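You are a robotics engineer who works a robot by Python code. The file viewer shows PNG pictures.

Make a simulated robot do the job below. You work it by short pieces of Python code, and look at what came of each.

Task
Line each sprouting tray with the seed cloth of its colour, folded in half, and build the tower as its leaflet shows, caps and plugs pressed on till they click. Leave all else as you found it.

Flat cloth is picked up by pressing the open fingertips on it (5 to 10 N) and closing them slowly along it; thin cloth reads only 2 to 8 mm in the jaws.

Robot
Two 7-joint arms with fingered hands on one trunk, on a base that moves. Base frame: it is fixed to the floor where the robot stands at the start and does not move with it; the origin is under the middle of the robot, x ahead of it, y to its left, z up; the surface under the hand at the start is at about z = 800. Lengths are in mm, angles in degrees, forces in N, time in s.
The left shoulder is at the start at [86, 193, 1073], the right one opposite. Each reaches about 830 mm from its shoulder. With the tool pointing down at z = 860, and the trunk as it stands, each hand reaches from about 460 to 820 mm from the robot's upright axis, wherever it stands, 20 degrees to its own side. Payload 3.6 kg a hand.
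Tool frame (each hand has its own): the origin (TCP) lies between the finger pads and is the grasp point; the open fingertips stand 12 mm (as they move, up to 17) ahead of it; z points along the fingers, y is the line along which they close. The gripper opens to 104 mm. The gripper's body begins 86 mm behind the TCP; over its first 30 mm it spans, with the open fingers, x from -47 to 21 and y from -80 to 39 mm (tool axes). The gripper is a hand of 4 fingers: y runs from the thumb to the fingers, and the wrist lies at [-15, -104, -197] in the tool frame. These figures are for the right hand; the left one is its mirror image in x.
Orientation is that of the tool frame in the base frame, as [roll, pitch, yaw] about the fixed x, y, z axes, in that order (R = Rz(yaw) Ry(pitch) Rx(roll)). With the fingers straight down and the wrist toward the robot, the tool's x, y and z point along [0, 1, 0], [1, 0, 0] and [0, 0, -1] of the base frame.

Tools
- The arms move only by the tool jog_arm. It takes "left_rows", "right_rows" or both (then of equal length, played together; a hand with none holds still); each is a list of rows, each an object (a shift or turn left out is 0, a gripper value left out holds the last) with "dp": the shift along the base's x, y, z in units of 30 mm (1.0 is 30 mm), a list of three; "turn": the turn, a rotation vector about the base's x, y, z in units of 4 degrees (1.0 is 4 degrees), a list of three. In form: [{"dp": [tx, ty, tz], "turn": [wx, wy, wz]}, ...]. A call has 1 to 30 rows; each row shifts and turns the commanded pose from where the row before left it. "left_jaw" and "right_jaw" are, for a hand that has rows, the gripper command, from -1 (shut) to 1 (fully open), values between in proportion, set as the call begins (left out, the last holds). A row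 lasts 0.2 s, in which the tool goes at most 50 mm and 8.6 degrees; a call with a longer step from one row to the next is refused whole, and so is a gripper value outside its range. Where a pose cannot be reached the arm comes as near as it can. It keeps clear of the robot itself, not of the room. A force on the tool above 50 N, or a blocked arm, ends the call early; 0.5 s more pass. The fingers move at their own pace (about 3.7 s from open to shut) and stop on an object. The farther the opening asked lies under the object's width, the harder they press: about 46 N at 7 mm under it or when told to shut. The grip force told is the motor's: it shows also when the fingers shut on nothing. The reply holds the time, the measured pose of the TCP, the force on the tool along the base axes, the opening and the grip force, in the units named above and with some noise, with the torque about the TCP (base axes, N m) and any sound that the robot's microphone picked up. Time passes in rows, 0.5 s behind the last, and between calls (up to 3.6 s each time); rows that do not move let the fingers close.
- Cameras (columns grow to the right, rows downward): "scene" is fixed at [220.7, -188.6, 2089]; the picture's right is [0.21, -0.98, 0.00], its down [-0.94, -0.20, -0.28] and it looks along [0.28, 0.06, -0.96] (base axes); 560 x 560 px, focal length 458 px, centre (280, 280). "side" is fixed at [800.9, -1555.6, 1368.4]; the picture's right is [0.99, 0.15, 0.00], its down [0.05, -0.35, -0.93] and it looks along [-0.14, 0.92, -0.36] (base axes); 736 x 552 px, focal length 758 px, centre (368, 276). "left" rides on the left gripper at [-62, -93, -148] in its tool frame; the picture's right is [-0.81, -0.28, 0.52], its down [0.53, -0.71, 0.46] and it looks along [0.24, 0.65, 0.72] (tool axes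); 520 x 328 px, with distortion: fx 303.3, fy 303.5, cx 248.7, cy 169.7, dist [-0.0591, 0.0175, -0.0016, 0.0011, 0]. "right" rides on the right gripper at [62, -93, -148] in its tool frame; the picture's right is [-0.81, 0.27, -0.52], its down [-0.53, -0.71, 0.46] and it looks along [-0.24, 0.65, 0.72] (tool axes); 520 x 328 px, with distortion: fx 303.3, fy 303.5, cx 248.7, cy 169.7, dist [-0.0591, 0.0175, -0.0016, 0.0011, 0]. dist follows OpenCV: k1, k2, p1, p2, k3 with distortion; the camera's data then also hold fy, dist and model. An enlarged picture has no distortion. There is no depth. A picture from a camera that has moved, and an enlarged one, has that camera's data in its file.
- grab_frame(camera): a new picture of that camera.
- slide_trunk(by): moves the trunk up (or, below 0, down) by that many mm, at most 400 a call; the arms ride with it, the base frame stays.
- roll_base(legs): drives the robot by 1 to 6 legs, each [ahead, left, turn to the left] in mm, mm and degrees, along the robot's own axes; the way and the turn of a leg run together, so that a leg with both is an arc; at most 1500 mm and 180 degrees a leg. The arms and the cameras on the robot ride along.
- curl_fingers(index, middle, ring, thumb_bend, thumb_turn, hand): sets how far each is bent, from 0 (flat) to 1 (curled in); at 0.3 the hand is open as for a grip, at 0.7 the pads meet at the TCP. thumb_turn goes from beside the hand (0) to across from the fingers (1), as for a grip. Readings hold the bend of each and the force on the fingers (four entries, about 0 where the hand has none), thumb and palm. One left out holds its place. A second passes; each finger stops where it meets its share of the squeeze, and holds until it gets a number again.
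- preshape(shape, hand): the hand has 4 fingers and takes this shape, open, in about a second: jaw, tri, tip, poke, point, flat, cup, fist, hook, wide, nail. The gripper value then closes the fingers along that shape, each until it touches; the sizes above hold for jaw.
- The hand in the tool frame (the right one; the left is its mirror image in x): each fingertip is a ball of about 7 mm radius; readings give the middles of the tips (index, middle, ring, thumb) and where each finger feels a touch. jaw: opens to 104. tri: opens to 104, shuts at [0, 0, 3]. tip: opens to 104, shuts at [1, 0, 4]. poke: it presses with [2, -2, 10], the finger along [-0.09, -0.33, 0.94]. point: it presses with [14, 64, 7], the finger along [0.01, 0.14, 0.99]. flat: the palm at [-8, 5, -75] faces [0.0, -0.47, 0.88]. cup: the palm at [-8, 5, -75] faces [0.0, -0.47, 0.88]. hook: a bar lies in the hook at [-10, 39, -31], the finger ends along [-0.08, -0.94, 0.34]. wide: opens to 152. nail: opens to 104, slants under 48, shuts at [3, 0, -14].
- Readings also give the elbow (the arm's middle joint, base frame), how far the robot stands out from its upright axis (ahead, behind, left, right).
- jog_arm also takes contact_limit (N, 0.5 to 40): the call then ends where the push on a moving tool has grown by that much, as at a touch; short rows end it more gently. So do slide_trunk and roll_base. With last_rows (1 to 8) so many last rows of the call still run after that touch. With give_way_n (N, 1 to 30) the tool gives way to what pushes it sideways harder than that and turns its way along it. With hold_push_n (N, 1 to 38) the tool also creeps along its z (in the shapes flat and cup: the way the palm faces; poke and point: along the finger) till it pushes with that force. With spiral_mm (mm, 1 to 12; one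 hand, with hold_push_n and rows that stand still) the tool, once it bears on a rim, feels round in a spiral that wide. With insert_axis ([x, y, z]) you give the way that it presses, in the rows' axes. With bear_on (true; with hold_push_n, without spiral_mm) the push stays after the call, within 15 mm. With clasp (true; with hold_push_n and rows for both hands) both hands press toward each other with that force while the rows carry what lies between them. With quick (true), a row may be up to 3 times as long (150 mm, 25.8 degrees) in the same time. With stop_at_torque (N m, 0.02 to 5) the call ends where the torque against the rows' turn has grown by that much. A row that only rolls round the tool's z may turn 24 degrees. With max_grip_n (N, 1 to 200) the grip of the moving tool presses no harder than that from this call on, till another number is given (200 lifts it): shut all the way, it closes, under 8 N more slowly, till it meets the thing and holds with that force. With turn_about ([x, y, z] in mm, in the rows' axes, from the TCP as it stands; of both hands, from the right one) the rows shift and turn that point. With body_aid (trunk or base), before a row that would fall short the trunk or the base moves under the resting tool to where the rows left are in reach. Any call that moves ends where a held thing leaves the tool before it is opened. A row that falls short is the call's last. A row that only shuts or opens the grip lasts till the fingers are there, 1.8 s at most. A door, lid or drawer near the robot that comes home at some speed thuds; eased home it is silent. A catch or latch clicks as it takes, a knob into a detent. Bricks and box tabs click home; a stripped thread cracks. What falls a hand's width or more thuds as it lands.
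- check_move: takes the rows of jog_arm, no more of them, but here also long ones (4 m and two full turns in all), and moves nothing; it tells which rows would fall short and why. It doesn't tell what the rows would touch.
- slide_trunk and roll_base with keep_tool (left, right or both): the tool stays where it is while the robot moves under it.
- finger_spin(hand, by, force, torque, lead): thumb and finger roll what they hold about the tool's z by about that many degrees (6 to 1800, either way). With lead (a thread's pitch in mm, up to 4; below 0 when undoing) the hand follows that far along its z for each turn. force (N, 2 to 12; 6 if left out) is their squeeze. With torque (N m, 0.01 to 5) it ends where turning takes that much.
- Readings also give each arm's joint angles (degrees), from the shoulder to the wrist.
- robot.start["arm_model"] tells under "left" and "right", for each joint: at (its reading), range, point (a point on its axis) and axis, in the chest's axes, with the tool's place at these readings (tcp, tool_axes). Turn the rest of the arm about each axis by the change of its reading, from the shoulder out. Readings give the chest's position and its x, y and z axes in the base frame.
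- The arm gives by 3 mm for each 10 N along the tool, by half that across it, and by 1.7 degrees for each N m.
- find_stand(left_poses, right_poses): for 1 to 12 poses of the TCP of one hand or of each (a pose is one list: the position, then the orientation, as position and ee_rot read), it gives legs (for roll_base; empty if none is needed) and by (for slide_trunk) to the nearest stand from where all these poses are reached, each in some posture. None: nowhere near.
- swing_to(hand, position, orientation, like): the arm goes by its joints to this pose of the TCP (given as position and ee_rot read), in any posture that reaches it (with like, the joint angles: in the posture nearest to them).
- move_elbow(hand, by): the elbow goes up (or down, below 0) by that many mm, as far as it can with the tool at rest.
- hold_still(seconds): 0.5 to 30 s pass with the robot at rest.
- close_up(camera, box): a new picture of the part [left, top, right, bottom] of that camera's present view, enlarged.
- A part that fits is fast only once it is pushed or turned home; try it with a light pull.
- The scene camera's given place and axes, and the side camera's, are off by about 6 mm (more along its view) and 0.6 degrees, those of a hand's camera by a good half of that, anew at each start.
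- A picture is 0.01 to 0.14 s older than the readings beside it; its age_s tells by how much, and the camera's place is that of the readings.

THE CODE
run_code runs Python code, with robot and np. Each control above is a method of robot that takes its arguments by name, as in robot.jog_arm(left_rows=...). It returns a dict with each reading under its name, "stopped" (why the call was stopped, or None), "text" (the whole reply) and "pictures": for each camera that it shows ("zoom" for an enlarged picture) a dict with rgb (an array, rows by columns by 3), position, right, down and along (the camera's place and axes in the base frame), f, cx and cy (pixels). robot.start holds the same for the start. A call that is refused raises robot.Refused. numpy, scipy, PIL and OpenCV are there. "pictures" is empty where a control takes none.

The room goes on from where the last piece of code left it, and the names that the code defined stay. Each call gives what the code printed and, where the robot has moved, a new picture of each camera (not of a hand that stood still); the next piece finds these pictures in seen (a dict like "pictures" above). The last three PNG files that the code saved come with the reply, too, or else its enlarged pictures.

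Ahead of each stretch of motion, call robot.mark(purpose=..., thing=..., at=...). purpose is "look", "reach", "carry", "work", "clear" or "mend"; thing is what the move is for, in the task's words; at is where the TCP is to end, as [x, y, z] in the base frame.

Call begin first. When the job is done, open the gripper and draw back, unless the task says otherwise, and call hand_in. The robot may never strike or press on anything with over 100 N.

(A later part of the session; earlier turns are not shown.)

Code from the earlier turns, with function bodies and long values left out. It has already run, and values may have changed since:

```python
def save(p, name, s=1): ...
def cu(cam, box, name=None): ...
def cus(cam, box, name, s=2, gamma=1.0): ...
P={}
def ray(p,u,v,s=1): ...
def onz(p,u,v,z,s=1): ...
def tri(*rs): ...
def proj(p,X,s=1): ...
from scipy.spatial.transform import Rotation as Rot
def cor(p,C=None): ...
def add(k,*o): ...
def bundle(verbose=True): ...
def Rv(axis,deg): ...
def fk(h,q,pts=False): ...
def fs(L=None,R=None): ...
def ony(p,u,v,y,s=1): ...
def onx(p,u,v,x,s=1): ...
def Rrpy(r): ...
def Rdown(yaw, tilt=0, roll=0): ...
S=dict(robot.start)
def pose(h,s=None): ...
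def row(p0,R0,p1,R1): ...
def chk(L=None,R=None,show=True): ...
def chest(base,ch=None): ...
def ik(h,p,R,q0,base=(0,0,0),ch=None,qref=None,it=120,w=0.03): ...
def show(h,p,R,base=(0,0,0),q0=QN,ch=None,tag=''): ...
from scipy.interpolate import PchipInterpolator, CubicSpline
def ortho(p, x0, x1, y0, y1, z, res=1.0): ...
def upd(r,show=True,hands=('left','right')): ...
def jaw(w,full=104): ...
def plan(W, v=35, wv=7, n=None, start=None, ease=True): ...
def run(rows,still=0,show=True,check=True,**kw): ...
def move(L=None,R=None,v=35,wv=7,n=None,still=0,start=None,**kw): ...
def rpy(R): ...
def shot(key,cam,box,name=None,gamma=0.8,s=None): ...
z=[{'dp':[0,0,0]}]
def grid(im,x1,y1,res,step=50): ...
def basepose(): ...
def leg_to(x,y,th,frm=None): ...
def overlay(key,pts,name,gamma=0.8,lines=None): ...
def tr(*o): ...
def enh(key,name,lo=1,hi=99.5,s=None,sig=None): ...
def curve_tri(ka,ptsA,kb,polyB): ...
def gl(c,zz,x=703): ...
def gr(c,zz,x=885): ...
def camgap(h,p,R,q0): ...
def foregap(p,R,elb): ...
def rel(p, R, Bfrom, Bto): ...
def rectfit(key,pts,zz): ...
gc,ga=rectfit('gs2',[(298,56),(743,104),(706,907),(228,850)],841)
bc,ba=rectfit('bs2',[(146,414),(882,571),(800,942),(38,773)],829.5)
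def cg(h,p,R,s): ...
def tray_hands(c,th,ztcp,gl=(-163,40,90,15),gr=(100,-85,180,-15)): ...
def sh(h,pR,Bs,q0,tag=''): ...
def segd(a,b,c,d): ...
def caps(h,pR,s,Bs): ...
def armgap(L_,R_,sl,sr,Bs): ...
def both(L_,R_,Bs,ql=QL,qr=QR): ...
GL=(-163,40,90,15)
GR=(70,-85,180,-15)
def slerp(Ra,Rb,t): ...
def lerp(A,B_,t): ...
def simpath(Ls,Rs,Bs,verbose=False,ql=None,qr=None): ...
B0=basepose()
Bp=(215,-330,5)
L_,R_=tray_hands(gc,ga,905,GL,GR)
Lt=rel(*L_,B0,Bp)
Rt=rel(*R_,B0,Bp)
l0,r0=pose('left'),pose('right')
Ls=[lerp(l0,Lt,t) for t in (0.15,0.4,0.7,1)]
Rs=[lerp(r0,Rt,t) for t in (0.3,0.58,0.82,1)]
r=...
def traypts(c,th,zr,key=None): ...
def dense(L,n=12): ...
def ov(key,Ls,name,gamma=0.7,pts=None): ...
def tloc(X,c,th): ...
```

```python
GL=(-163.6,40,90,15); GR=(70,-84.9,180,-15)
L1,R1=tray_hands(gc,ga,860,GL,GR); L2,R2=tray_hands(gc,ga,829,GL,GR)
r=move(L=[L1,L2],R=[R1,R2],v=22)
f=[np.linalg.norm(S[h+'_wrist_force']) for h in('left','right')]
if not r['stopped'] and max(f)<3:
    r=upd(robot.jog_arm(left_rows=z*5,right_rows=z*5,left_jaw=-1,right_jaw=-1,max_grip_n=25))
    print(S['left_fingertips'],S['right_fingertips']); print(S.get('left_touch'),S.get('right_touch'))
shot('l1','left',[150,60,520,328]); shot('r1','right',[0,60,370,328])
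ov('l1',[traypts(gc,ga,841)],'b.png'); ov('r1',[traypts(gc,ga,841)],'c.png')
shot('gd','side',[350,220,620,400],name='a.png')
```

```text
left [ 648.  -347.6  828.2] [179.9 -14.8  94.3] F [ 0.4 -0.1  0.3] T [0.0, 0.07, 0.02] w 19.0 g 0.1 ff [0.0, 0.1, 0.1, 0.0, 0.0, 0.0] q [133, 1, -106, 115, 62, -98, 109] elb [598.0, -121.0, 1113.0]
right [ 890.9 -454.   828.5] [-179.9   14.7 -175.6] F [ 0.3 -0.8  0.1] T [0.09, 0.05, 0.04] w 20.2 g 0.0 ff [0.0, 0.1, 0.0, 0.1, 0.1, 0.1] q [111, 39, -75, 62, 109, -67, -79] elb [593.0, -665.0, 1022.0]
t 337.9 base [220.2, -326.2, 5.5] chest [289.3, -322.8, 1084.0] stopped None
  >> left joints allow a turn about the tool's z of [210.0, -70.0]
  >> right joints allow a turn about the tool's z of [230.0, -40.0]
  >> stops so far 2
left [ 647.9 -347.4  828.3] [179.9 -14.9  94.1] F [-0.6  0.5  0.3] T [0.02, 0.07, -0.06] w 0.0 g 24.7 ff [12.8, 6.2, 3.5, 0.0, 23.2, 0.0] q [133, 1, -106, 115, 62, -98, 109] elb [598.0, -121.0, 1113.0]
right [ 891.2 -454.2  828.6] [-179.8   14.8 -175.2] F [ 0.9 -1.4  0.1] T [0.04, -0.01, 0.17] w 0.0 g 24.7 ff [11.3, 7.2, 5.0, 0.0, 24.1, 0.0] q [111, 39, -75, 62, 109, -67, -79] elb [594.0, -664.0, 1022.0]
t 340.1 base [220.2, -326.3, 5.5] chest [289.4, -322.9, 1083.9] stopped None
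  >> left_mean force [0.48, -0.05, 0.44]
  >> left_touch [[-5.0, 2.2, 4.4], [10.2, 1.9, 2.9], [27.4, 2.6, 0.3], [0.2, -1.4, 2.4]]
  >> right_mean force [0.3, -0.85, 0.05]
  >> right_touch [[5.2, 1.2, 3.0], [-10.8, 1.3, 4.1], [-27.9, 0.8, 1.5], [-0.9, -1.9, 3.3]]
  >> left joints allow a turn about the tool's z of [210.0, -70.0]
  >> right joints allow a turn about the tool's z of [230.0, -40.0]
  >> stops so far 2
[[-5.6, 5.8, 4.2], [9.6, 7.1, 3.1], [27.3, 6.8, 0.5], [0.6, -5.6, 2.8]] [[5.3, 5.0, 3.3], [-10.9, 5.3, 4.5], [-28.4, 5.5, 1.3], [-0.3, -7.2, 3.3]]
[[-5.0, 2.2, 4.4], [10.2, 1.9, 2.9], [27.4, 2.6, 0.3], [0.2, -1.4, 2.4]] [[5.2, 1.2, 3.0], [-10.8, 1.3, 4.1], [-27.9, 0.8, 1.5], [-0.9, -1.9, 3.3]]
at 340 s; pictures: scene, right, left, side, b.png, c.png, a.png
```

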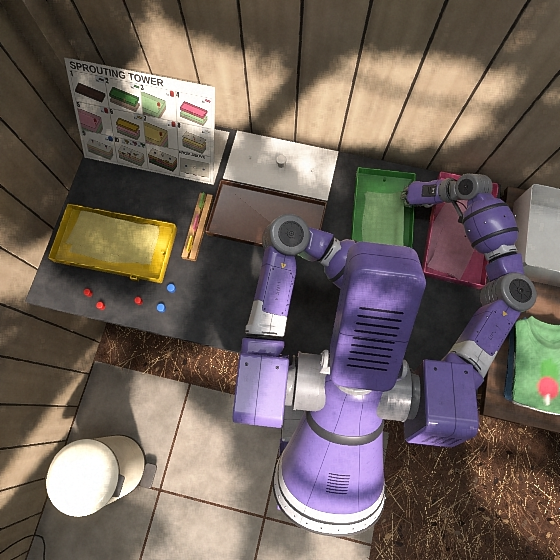

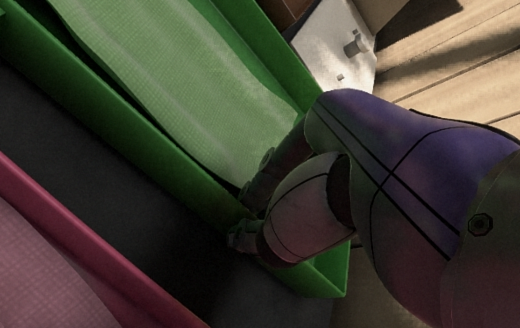

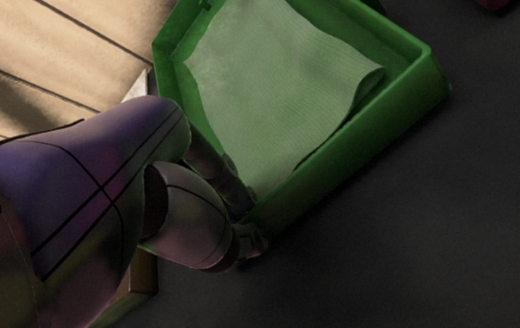

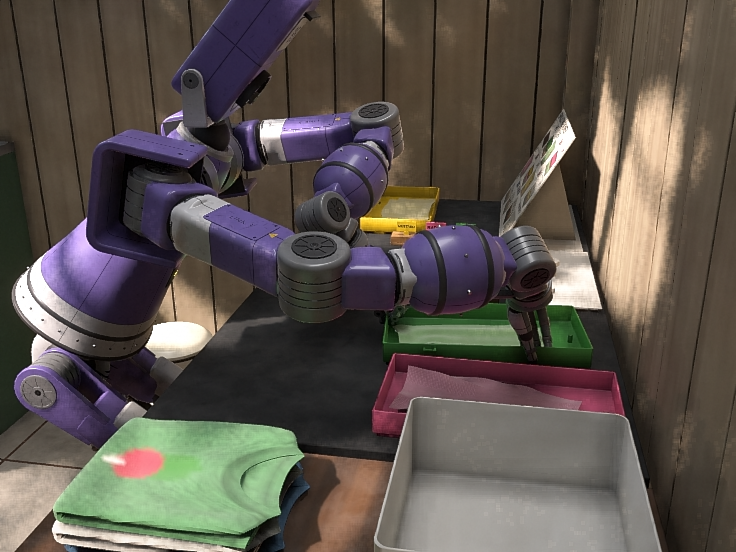

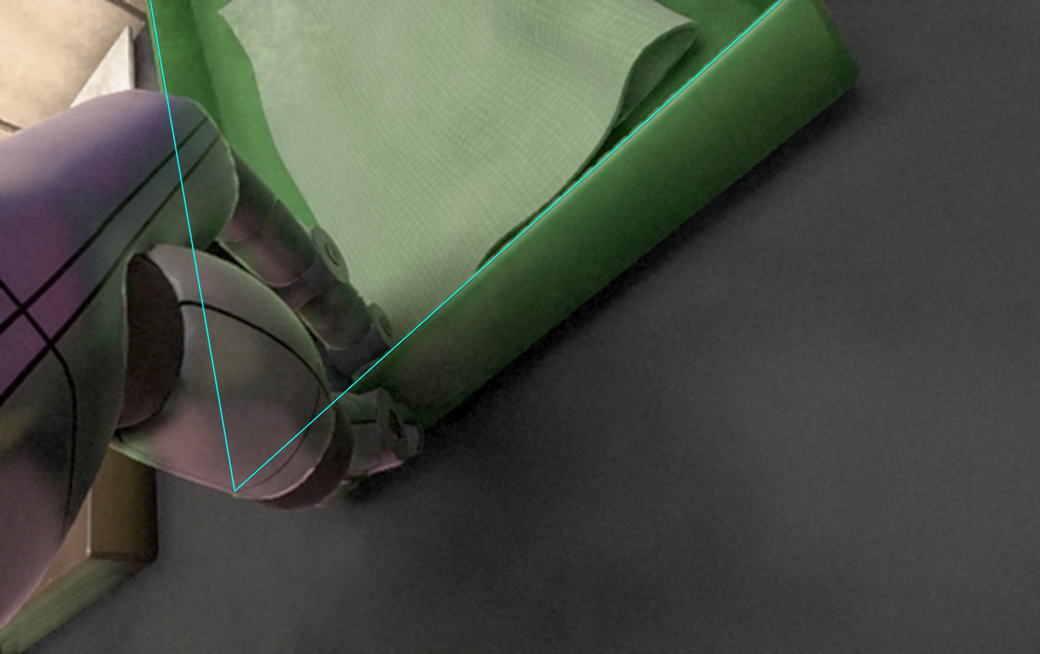

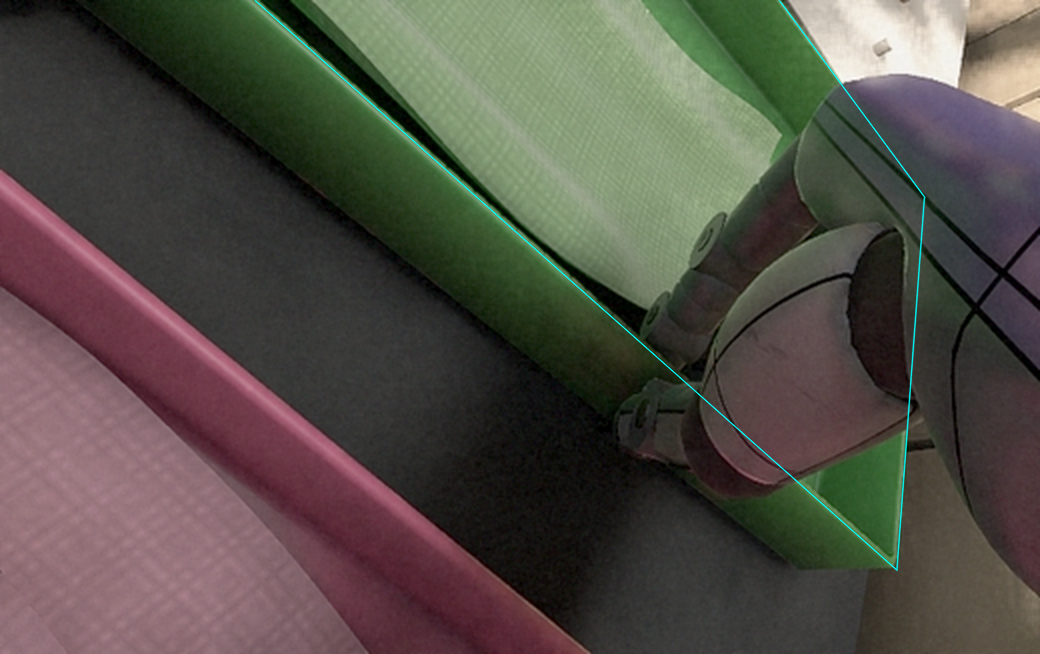

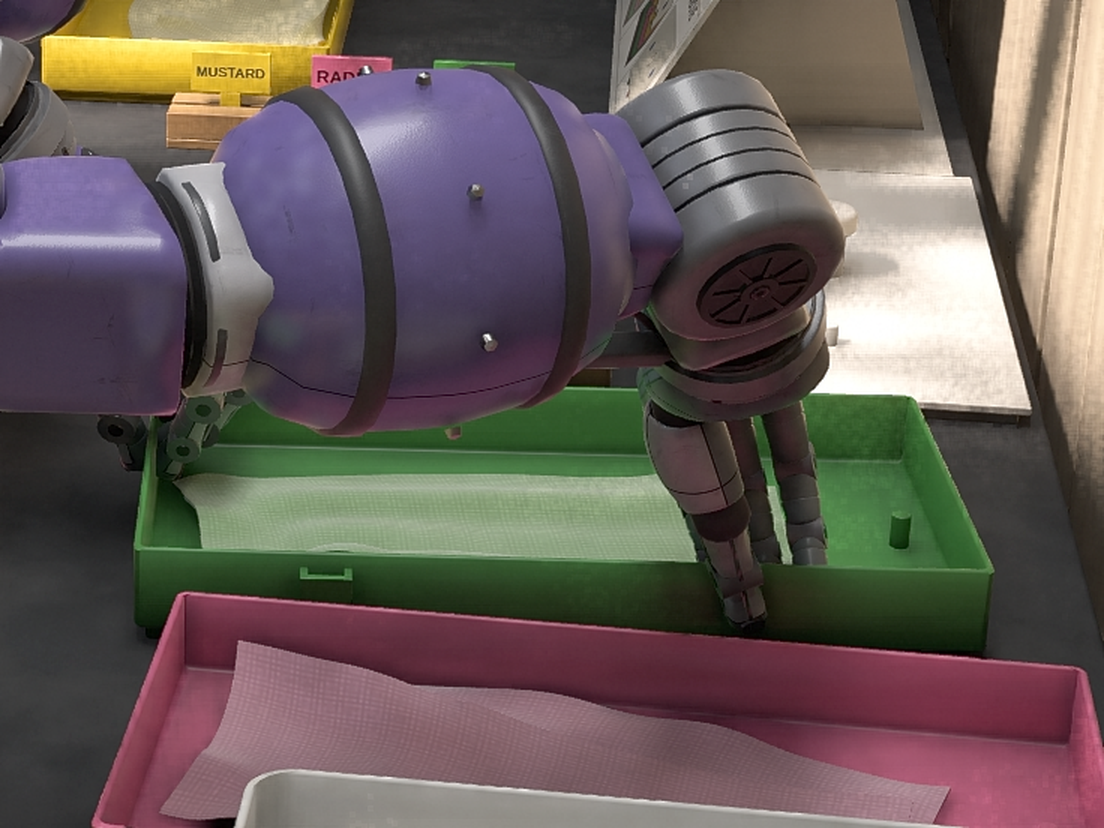

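```python
TR={}
def tray_attach(c,th,zr,hands=('left','right')):
    T=(np.array([c[0],c[1],zr],float),Rv([0,0,1],th)); TR.clear()
    for h in hands:
        p,R=pose(h); TR[h]=(T[1].T@(p-T[0]),T[1].T@R)
def tray_now(verbose=True):
    # tray pose from the hands' positions
    est=[]
    for h,(a,Ra) in TR.items():
        p,R=pose(h); Rt=R@Ra.T; est.append((p-Rt@a,Rt))
    if len(TR)==2:
        pl,pr=pose('left')[0],pose('right')[0]; al,ar=TR['left'][0],TR['right'][0]
        th=np.degrees(np.arctan2(*(pr-pl)[1::-1])-np.arctan2(*(ar-al)[1::-1])); th=(th+180)%360-180
        Rt=Rv([0,0,1],th); c=(pl+pr)/2-Rt@(al+ar)/2
    else:
        c,Rt=est[0]; th=np.degrees(np.arctan2(Rt[1,0],Rt[0,0]))
    if verbose: print('tray',c.round(1),'%.2f'%th)
    return c,th
def tray_rows(WP,v=30,wv=5,n=None,ease=True):
    c,th=tray_now(False); pts=np.array([[*c,th]]+[list(w) for w in WP],float)
    rad=max(np.linalg.norm(a[:2]) for a,_ in TR.values())
    seg=[max(np.linalg.norm(d[:3])/v+0.5*np.radians(abs(d[3]))*rad/v,abs(d[3])/wv,0.3) for d in np.diff(pts,axis=0)]
    t=np.concatenate([[0],np.cumsum(seg)]); N=n or int(np.ceil(t[-1]*1.1+(1.5 if ease else 0))); wt=np.ones(N)
    if ease and N>=4: wt[0]=0.35; wt[-1]=0.3; wt[-2]=0.7; wt[1]=min(wt[1],0.75)
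    s=np.concatenate([[0],np.cumsum(wt)])/wt.sum()*t[-1]; s[-1]=t[-1]
    Q=PchipInterpolator(t,pts)(s); out={}; PS={}
    for h,(a,Ra) in TR.items():
        ps=[(q[:3]+Rv([0,0,1],q[3])@a,Rv([0,0,1],q[3])@Ra) for q in Q]; PS[h]=ps
        out[h]=[row(*ps[i],*ps[i+1]) for i in range(N)]
    return out,PS
tray_attach(gc,ga,841); tray_now()
F0={h:np.array(S[h+'_mean force']) for h in ('left','right')}
robot.mark(purpose='carry',thing='green sprouting tray',at=[806,128,852])
rows,_=tray_rows([(gc[0]-5,gc[1]+3,841+65,ga)],v=18)
r=run(rows,still=2); c,th=tray_now()
shot('l1','left',[150,0,520,328]); shot('r1','right',[0,0,370,328]); shot('gd','side',[350,220,620,400])
T=traypts(c,th,c[2]); Tb=traypts(c,th,c[2]-35)
ov('l1',[T],'b.png'); ov('r1',[T],'c.png'); ov('gd',[T,Tb],'a.png')
```

```text
tray [ 814.4 -373.7  841. ] 4.49
left [ 643.2 -344.2  894.1] [179.9 -14.8  94.1] F [-0.2  0.2 -1. ] T [0.0, 0.01, -0.08] w 0.0 g 24.9 ff [13.2, 6.6, 3.7, 0.0, 23.3, 0.0] q [140, 4, -99, 118, 70, -102, 106] elb [590.0, -109.0, 1151.0]
right [ 885.9 -451.2  893.3] [-179.7   14.7 -175.2] F [ 0.3 -0.9 -1.8] T [0.03, 0.04, 0.19] w 0.0 g 24.7 ff [11.6, 7.2, 4.9, 0.1, 23.9, 0.0] q [118, 41, -75, 65, 111, -71, -74] elb [594.0, -670.0, 1053.0]
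t 341.8 base [220.2, -326.3, 5.5] chest [289.6, -322.8, 1082.9] stopped None
  >> left_mean force [-0.45, 0.32, -0.89]
  >> left_touch [[-5.7, 2.3, 4.7], [9.9, 1.6, 2.7], [26.8, 1.8, 0.2], [-0.5, -0.9, 3.4]]
  >> right_mean force [0.46, -0.96, -1.69]
  >> right_touch [[2.7, 1.1, 2.9], [-10.3, 1.1, 3.8], [-28.1, 1.3, 0.9], [-1.0, -2.2, 2.6]]
  >> left joints allow a turn about the tool's z of [220.0, -90.0]
  >> right joints allow a turn about the tool's z of [230.0, -50.0]
  >> stops so far 2
tray [ 809.4 -370.7  906.2] 4.40
at 342 s; pictures: scene, right, left, side, b.png, c.png, a.png
```

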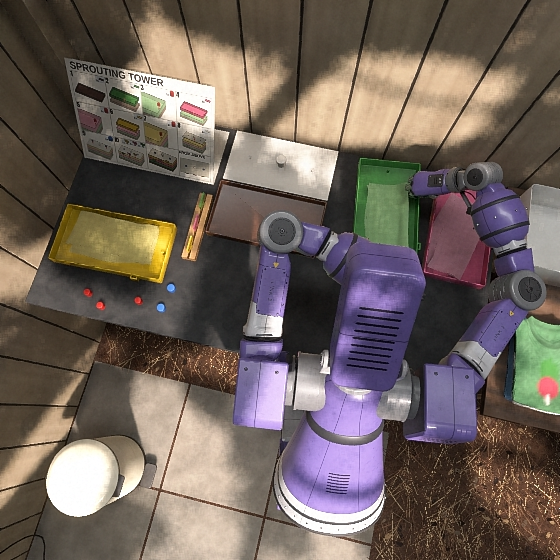

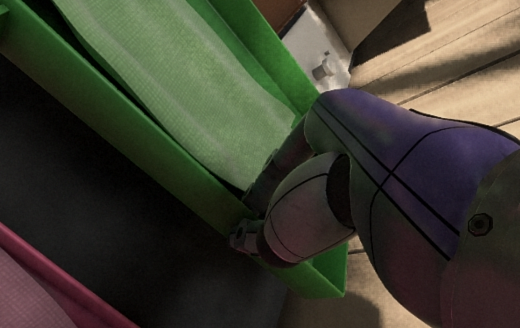

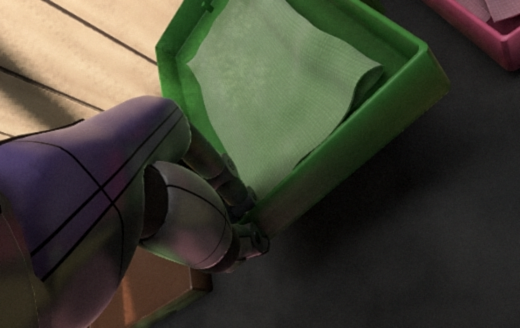

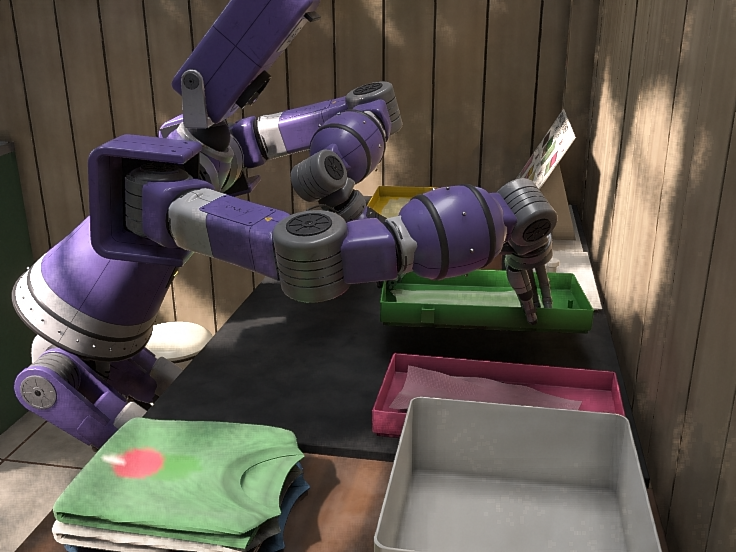

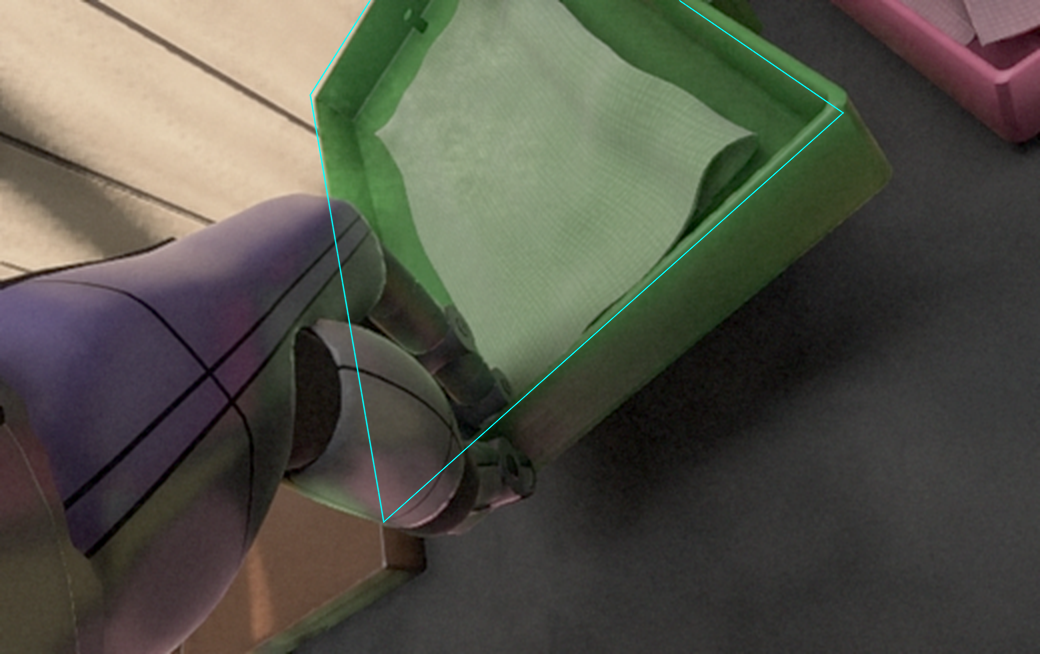

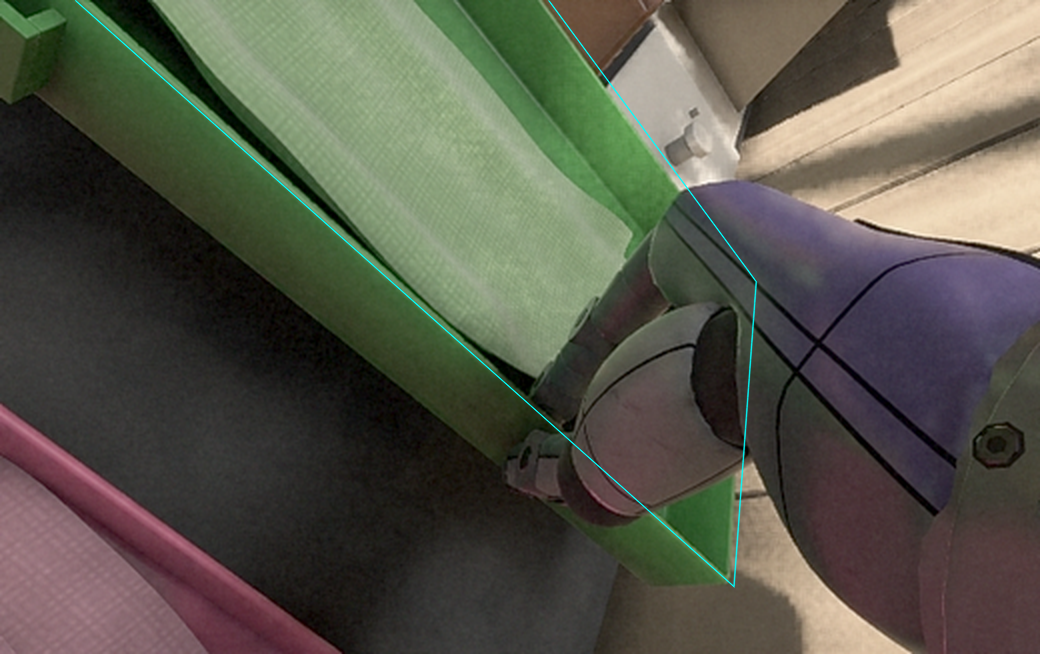

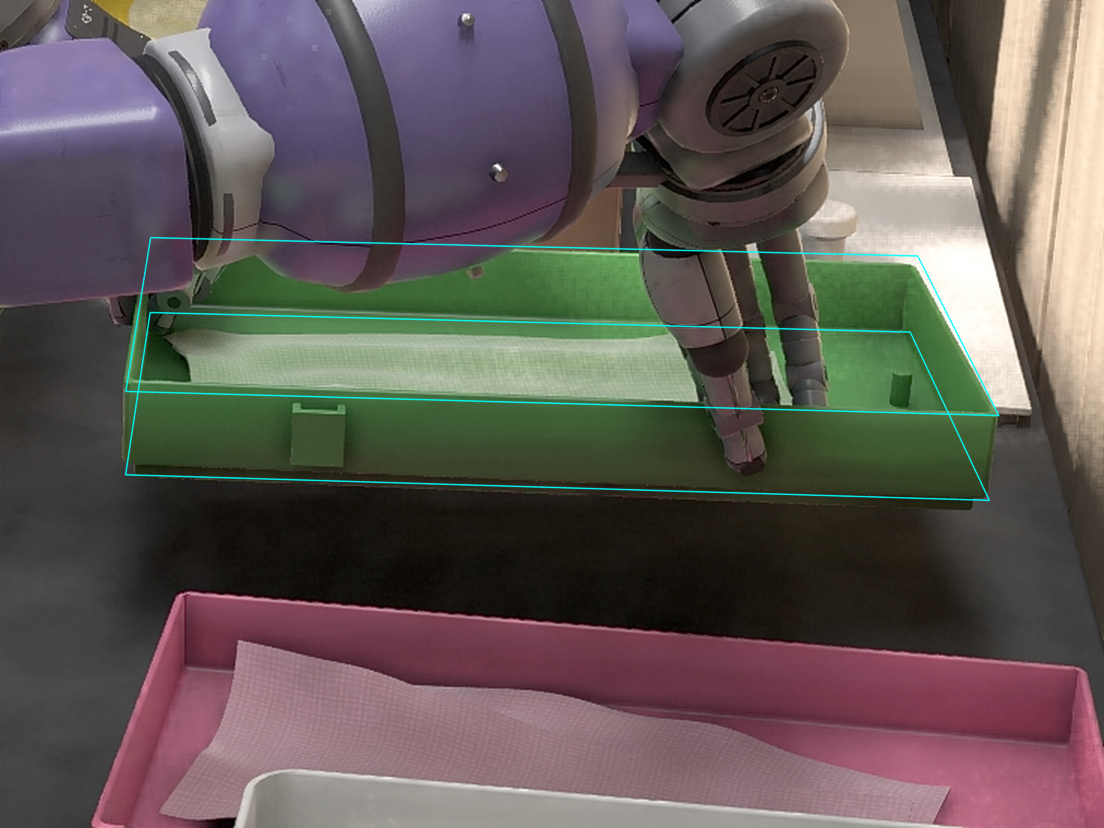

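```python
shot('f1','side',[372,290,452,345],name='a.png',gamma=0.5)
shot('f2','side',[530,295,610,350],name='b.png',gamma=0.5)
Bq=(170,-105,-2); B0=basepose()
pt,Rt_=rel([bc[0],bc[1],906],Rv([0,0,1],ba-90),B0,Bq); tht=np.degrees(np.arctan2(Rt_[1,0],Rt_[0,0])); print(pt,tht)
rows,PS=tray_rows([(pt[0],pt[1],906,tht)],v=30,wv=5.5)
print(len(rows['left'])); simpath(PS['left'][::3]+PS['left'][-1:],PS['right'][::3]+PS['right'][-1:],B0)
print(robot.check_move(left_rows=rows['left'],right_rows=rows['right'])['text'][:500])
```

```text
[ 797.2 -178.7  906. ] -84.12320596458147
20
L [643.0, -344.0, 894.0] [143, 2, -101, 117, 72, -98, 107] e0 R [886.0, -451.0, 894.0] [111, 39, -61, 65, 101, -77, -72] e0 (99, 'cam', 'up') elb [586, -113, 1168] [595, -661, 1028]
L [649.0, -293.0, 894.0] [139, 17, -100, 128, 63, -96, 95] e0 R [869.0, -441.0, 894.0] [107, 43, -58, 79, 93, -72, -54] e0 (156, 'palm', 'palm') elb [578, -37, 1149] [581, -681, 1015]
L [666.0, -222.0, 893.0] [129, 39, -91, 135, 54, -88, 66] e0 R [842.0, -422.0, 894.0] [105, 47, -60, 95, 80, -67, -26] e0 (156, 'palm', 'palm') elb [531, 70, 1092] [568, -698, 1012]
L [693.0, -158.0, 893.0] [116, 55, -77, 132, 58, -74, 32] e0 R [812.0, -396.0, 894.0] [107, 47, -65, 108, 65, -70, 4] e0 (156, 'palm', 'palm') elb [463, 132, 1049] [570, -696, 1017]
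L [726.0, -102.0, 893.0] [106, 62, -66, 119, 74, -64, -4] e0 R [781.0, -362.0, 894.0] [114, 42, -74, 115, 54, -79, 32] e0 (156, 'palm', 'palm') elb [426, 152, 1033] [590, -672, 1034]
L [765.0, -56.0, 893.0] [102, 59, -57, 101, 91, -66, -39] e0 R [752.0, -322.0, 894.0] [124, 32, -86, 117, 52, -89, 59] e0 (156, 'palm', 'palm') elb [434, 145, 1019] [617, -622, 1071]
L [806.0, -21.0, 893.0] [104, 51, -54, 77, 101, -78, -69] e0 R [726.0, -274.0, 894.0] [133, 17, -97, 112, 59, -95, 83] e0 (156, 'palm', 'palm') elb [474, 119, 1015] [632, -546, 1119]
L [820.0, -12.0, 893.0] [107, 47, -55, 67, 103, -83, -78] e0 R [719.0, -257.0, 894.0] [137, 12, -100, 108, 63, -96, 90] e0 (156, 'palm', 'palm') elb [492, 105, 1020] [632, -518, 1135]
every row is in reach
left fingertips at the last pose, as now bent (base frame): [[817.0, -18.0, 889.0], [831.0, -17.0, 894.0], [847.0, -16.0, 900.0], [820.0, -5.0, 891.0]]
right fingertips at the last pose, as now bent (base frame): [[723.0, -254.0, 890.0], [725.0, -267.0, 893.0], [726.0, -283.0, 900.0], [712.0, -259.0, 891.0]]
at 342 s; pictures: scene, side, a.png, b.png
```

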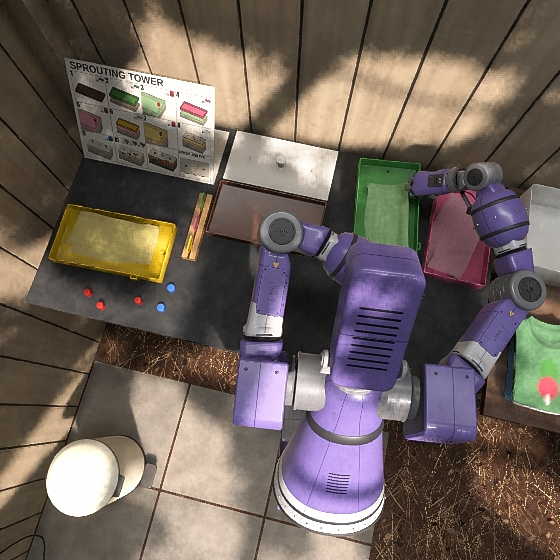

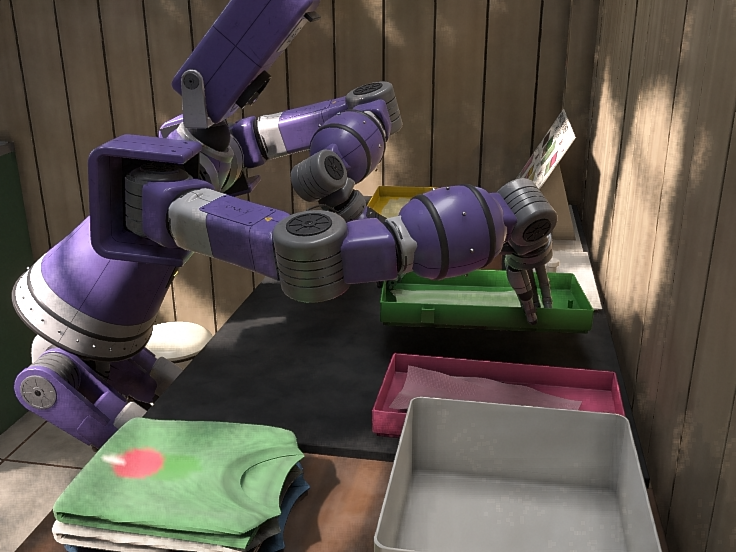

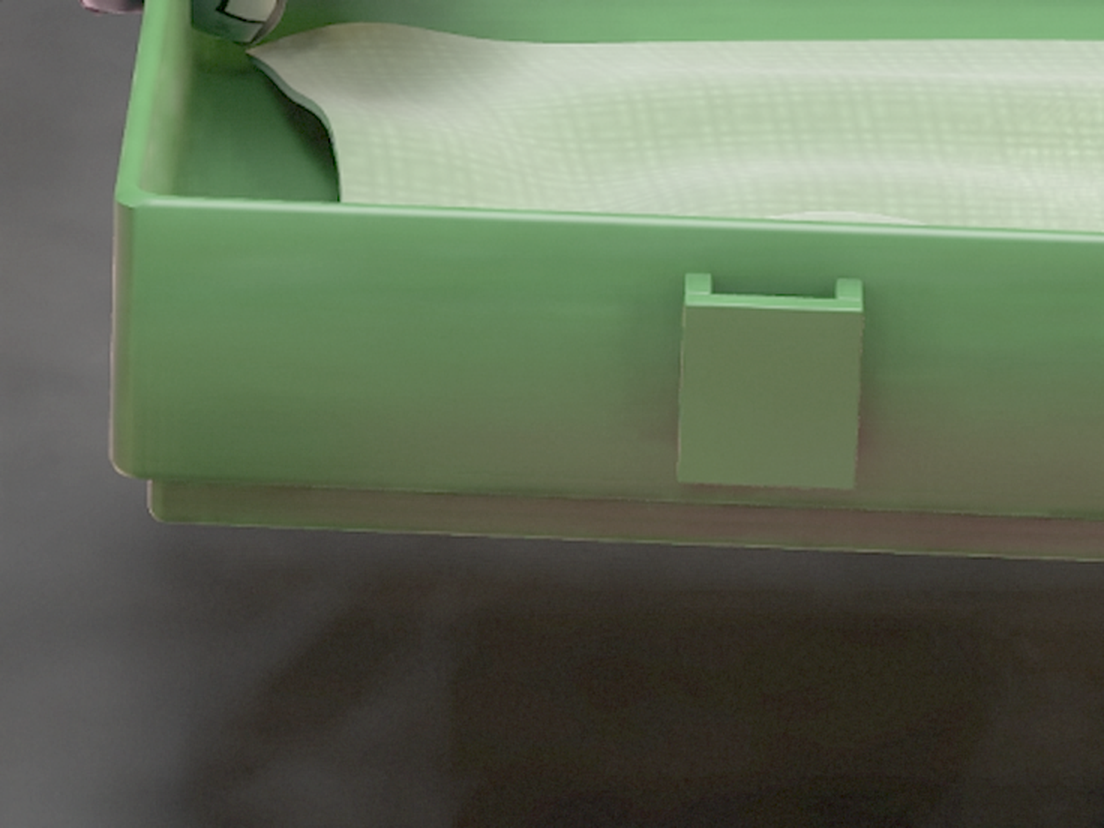

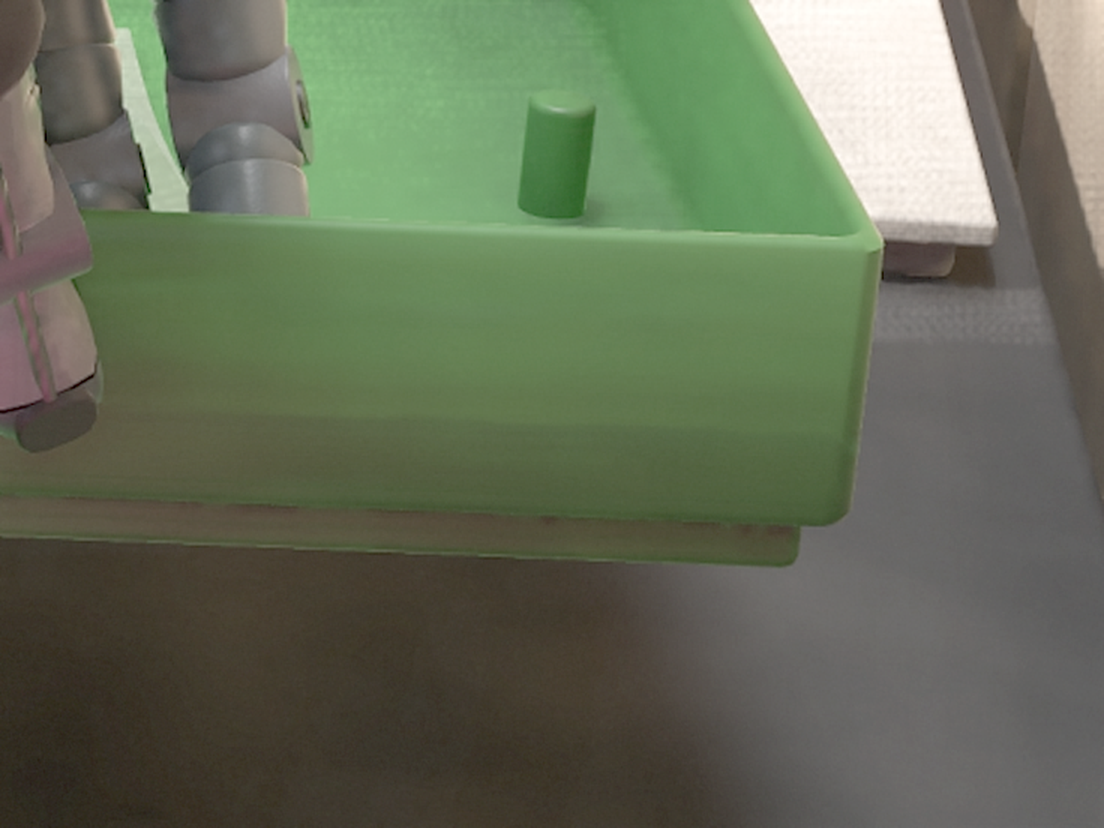

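```python
r=run(rows); tray_now()
if not r['stopped']:
    r=upd(robot.roll_base(legs=[leg_to(*Bq)]))
c,th=tray_now()
shot('l1','left',[150,0,520,328]); shot('r1','right',[0,0,370,328]); shot('gd','side',[380,180,560,320])
T=traypts(c,th,c[2]); Tb=traypts(c,th,c[2]-34); Bt_=traypts(bc,ba-90,829.5)
ov('l1',[T,Bt_],'b.png'); ov('r1',[T,Bt_],'c.png'); ov('gd',[T,Tb,Bt_],'a.png')
```

```text
left [819.8 -11.6 893.5] [-180.   -15.     6.1] F [ 1.   0.5 -0.7] T [0.12, 0.13, -0.12] w 0.0 g 24.9 ff [13.0, 6.5, 3.0, 0.0, 23.4, 0.0] q [130, 51, -98, 67, 129, -67, -86] elb [484.0, 113.0, 1095.0]
right [ 718.2 -256.8  893.6] [-179.8   15.    96.2] F [-1.6 -0.7 -0.6] T [0.0, -0.02, 0.12] w 0.0 g 25.2 ff [10.4, 7.5, 4.4, 0.1, 23.0, 0.0] q [129, 12, -93, 107, 58, -102, 86] elb [635.0, -520.0, 1103.0]
t 346.4 base [220.2, -326.3, 5.5] chest [288.5, -323.0, 1088.3] stopped None
  >> left_touch [[-4.9, 1.7, 2.9], [9.5, 1.6, 2.5], [28.1, 1.4, -0.4], [0.0, -1.1, 2.6]]
  >> right_touch [[5.5, 1.0, 2.7], [-11.7, 0.7, 3.4], [-26.8, 0.7, -0.3], [0.5, -2.2, 3.0]]
  >> left joints allow a turn about the tool's z of [100.0, -50.0]
  >> right joints allow a turn about the tool's z of [90.0, -170.0]
  >> stops so far 2
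tray [ 797.  -178.4  906.1] -84.31
left [806.  129.6 893.9] [-179.9  -15.1   -1.4] F [ 1.6  1.3 -0.9] T [0.08, 0.04, -0.01] w 0.0 g 25.1 ff [16.4, 5.0, 2.7, 0.1, 25.8, 0.1] q [130, 51, -98, 67, 129, -67, -86] elb [489.0, 297.0, 1095.0]
right [ 672.6 -100.5  893.7] [179.9  14.8  88.4] F [-2.3 -0.7 -0.6] T [-0.02, -0.01, 0.06] w 0.0 g 24.2 ff [11.4, 7.4, 4.7, 0.0, 24.6, 0.1] q [129, 12, -93, 108, 57, -102, 87] elb [556.0, -351.0, 1102.0]
t 349.6 base [166.2, -110.2, -2.1] chest [238.3, -110.0, 1088.1] stopped None
  >> left_touch [[-12.2, 1.1, 3.1], [9.7, 1.3, 3.3], [28.5, 0.4, 0.7], [-4.1, -1.9, 2.8]]
  >> right_touch [[8.1, 1.0, 3.3], [-10.4, 0.6, 3.5], [-28.4, 1.8, 0.1], [-0.5, -1.6, 2.9]]
  >> stops so far 2
tray [761.2 -33.  906.4] -91.91
at 350 s; pictures: scene, right, left, side, b.png, c.png, a.png
```

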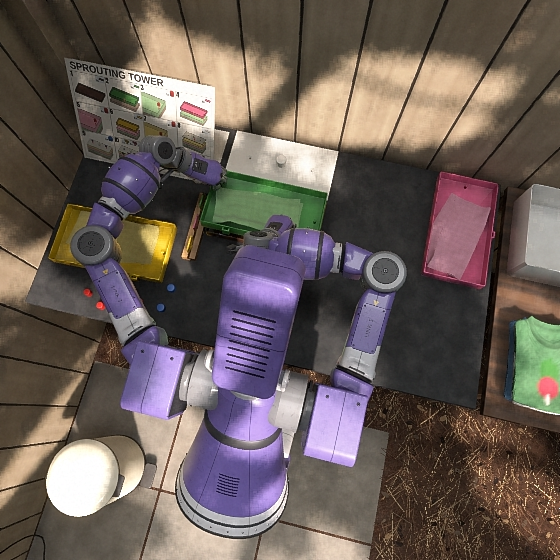

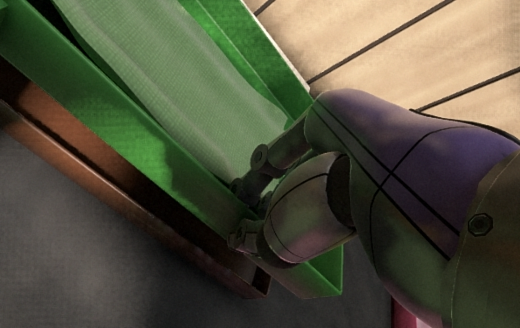

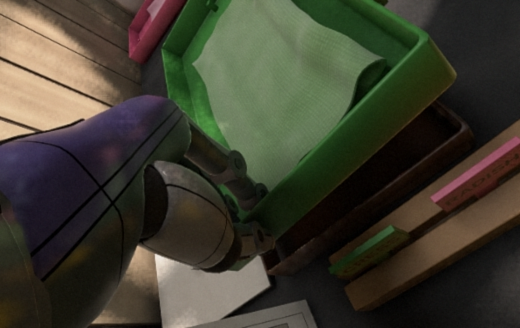

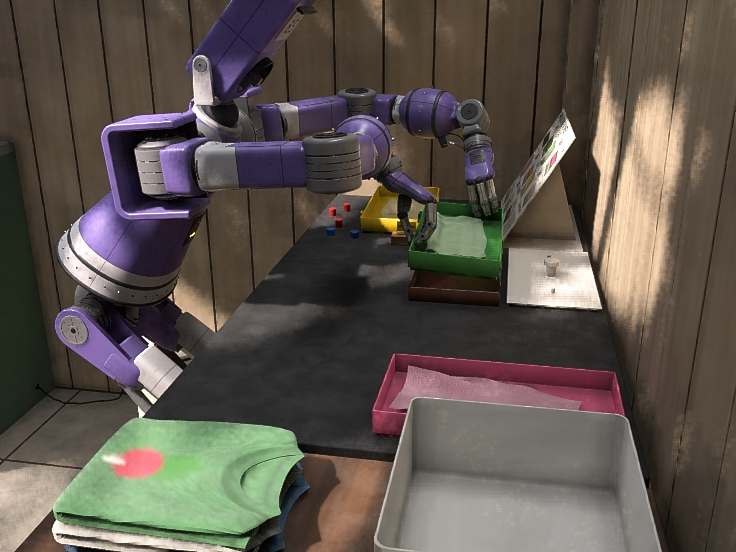

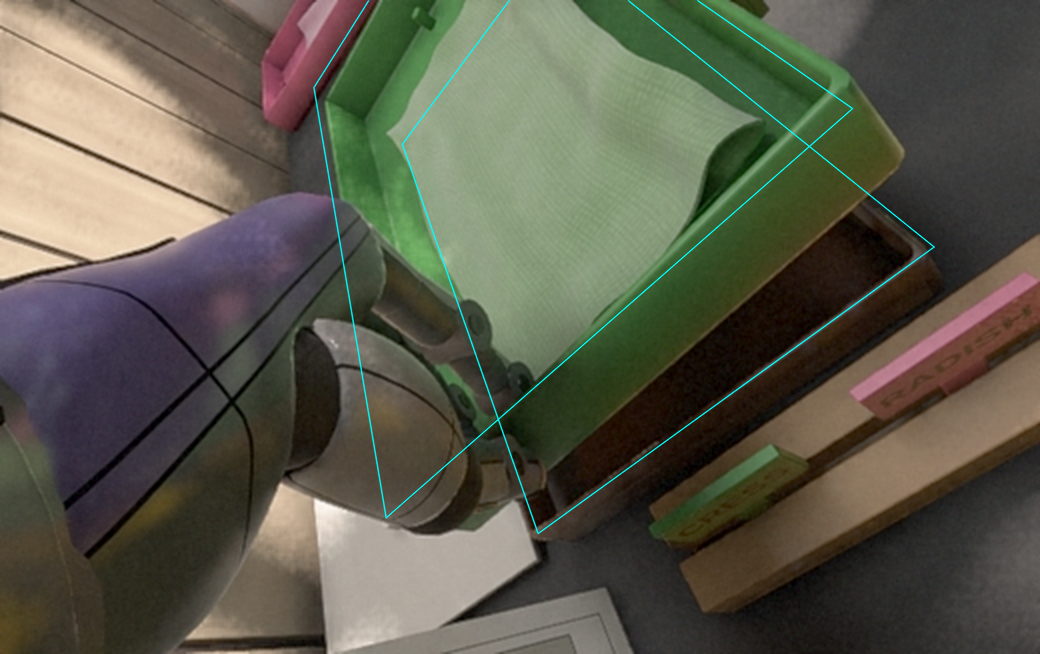

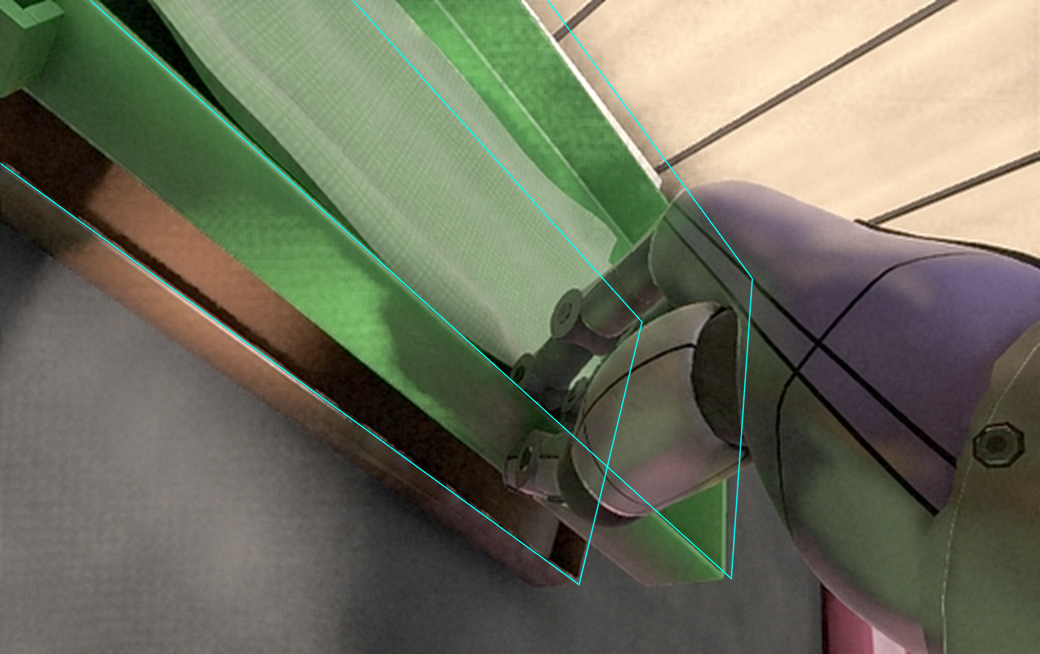

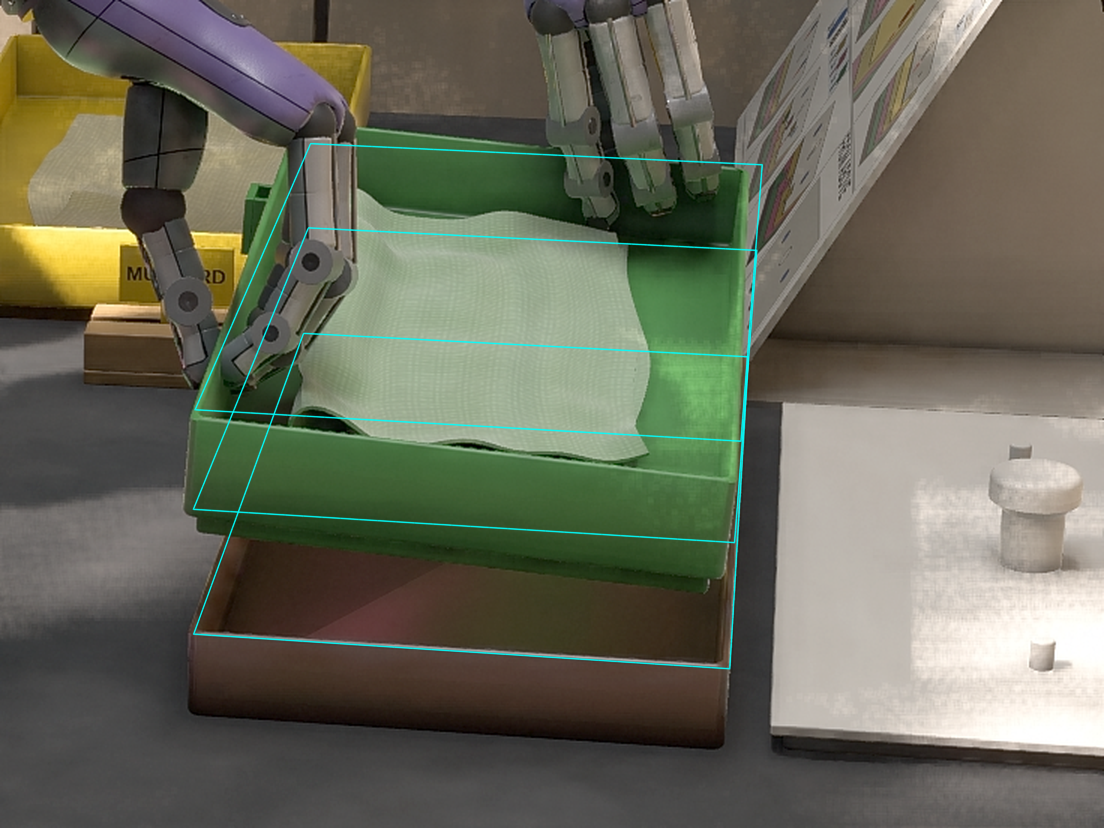

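```python
shot('s1','scene',[195,160,340,265],name='a.png')
shot('e1','side',[400,240,510,315],name='b.png',gamma=0.55)
shot('l2','left',[340,0,520,170],name='c.png',gamma=0.5)
```

```text
at 350 s; pictures: a.png, b.png, c.png
```

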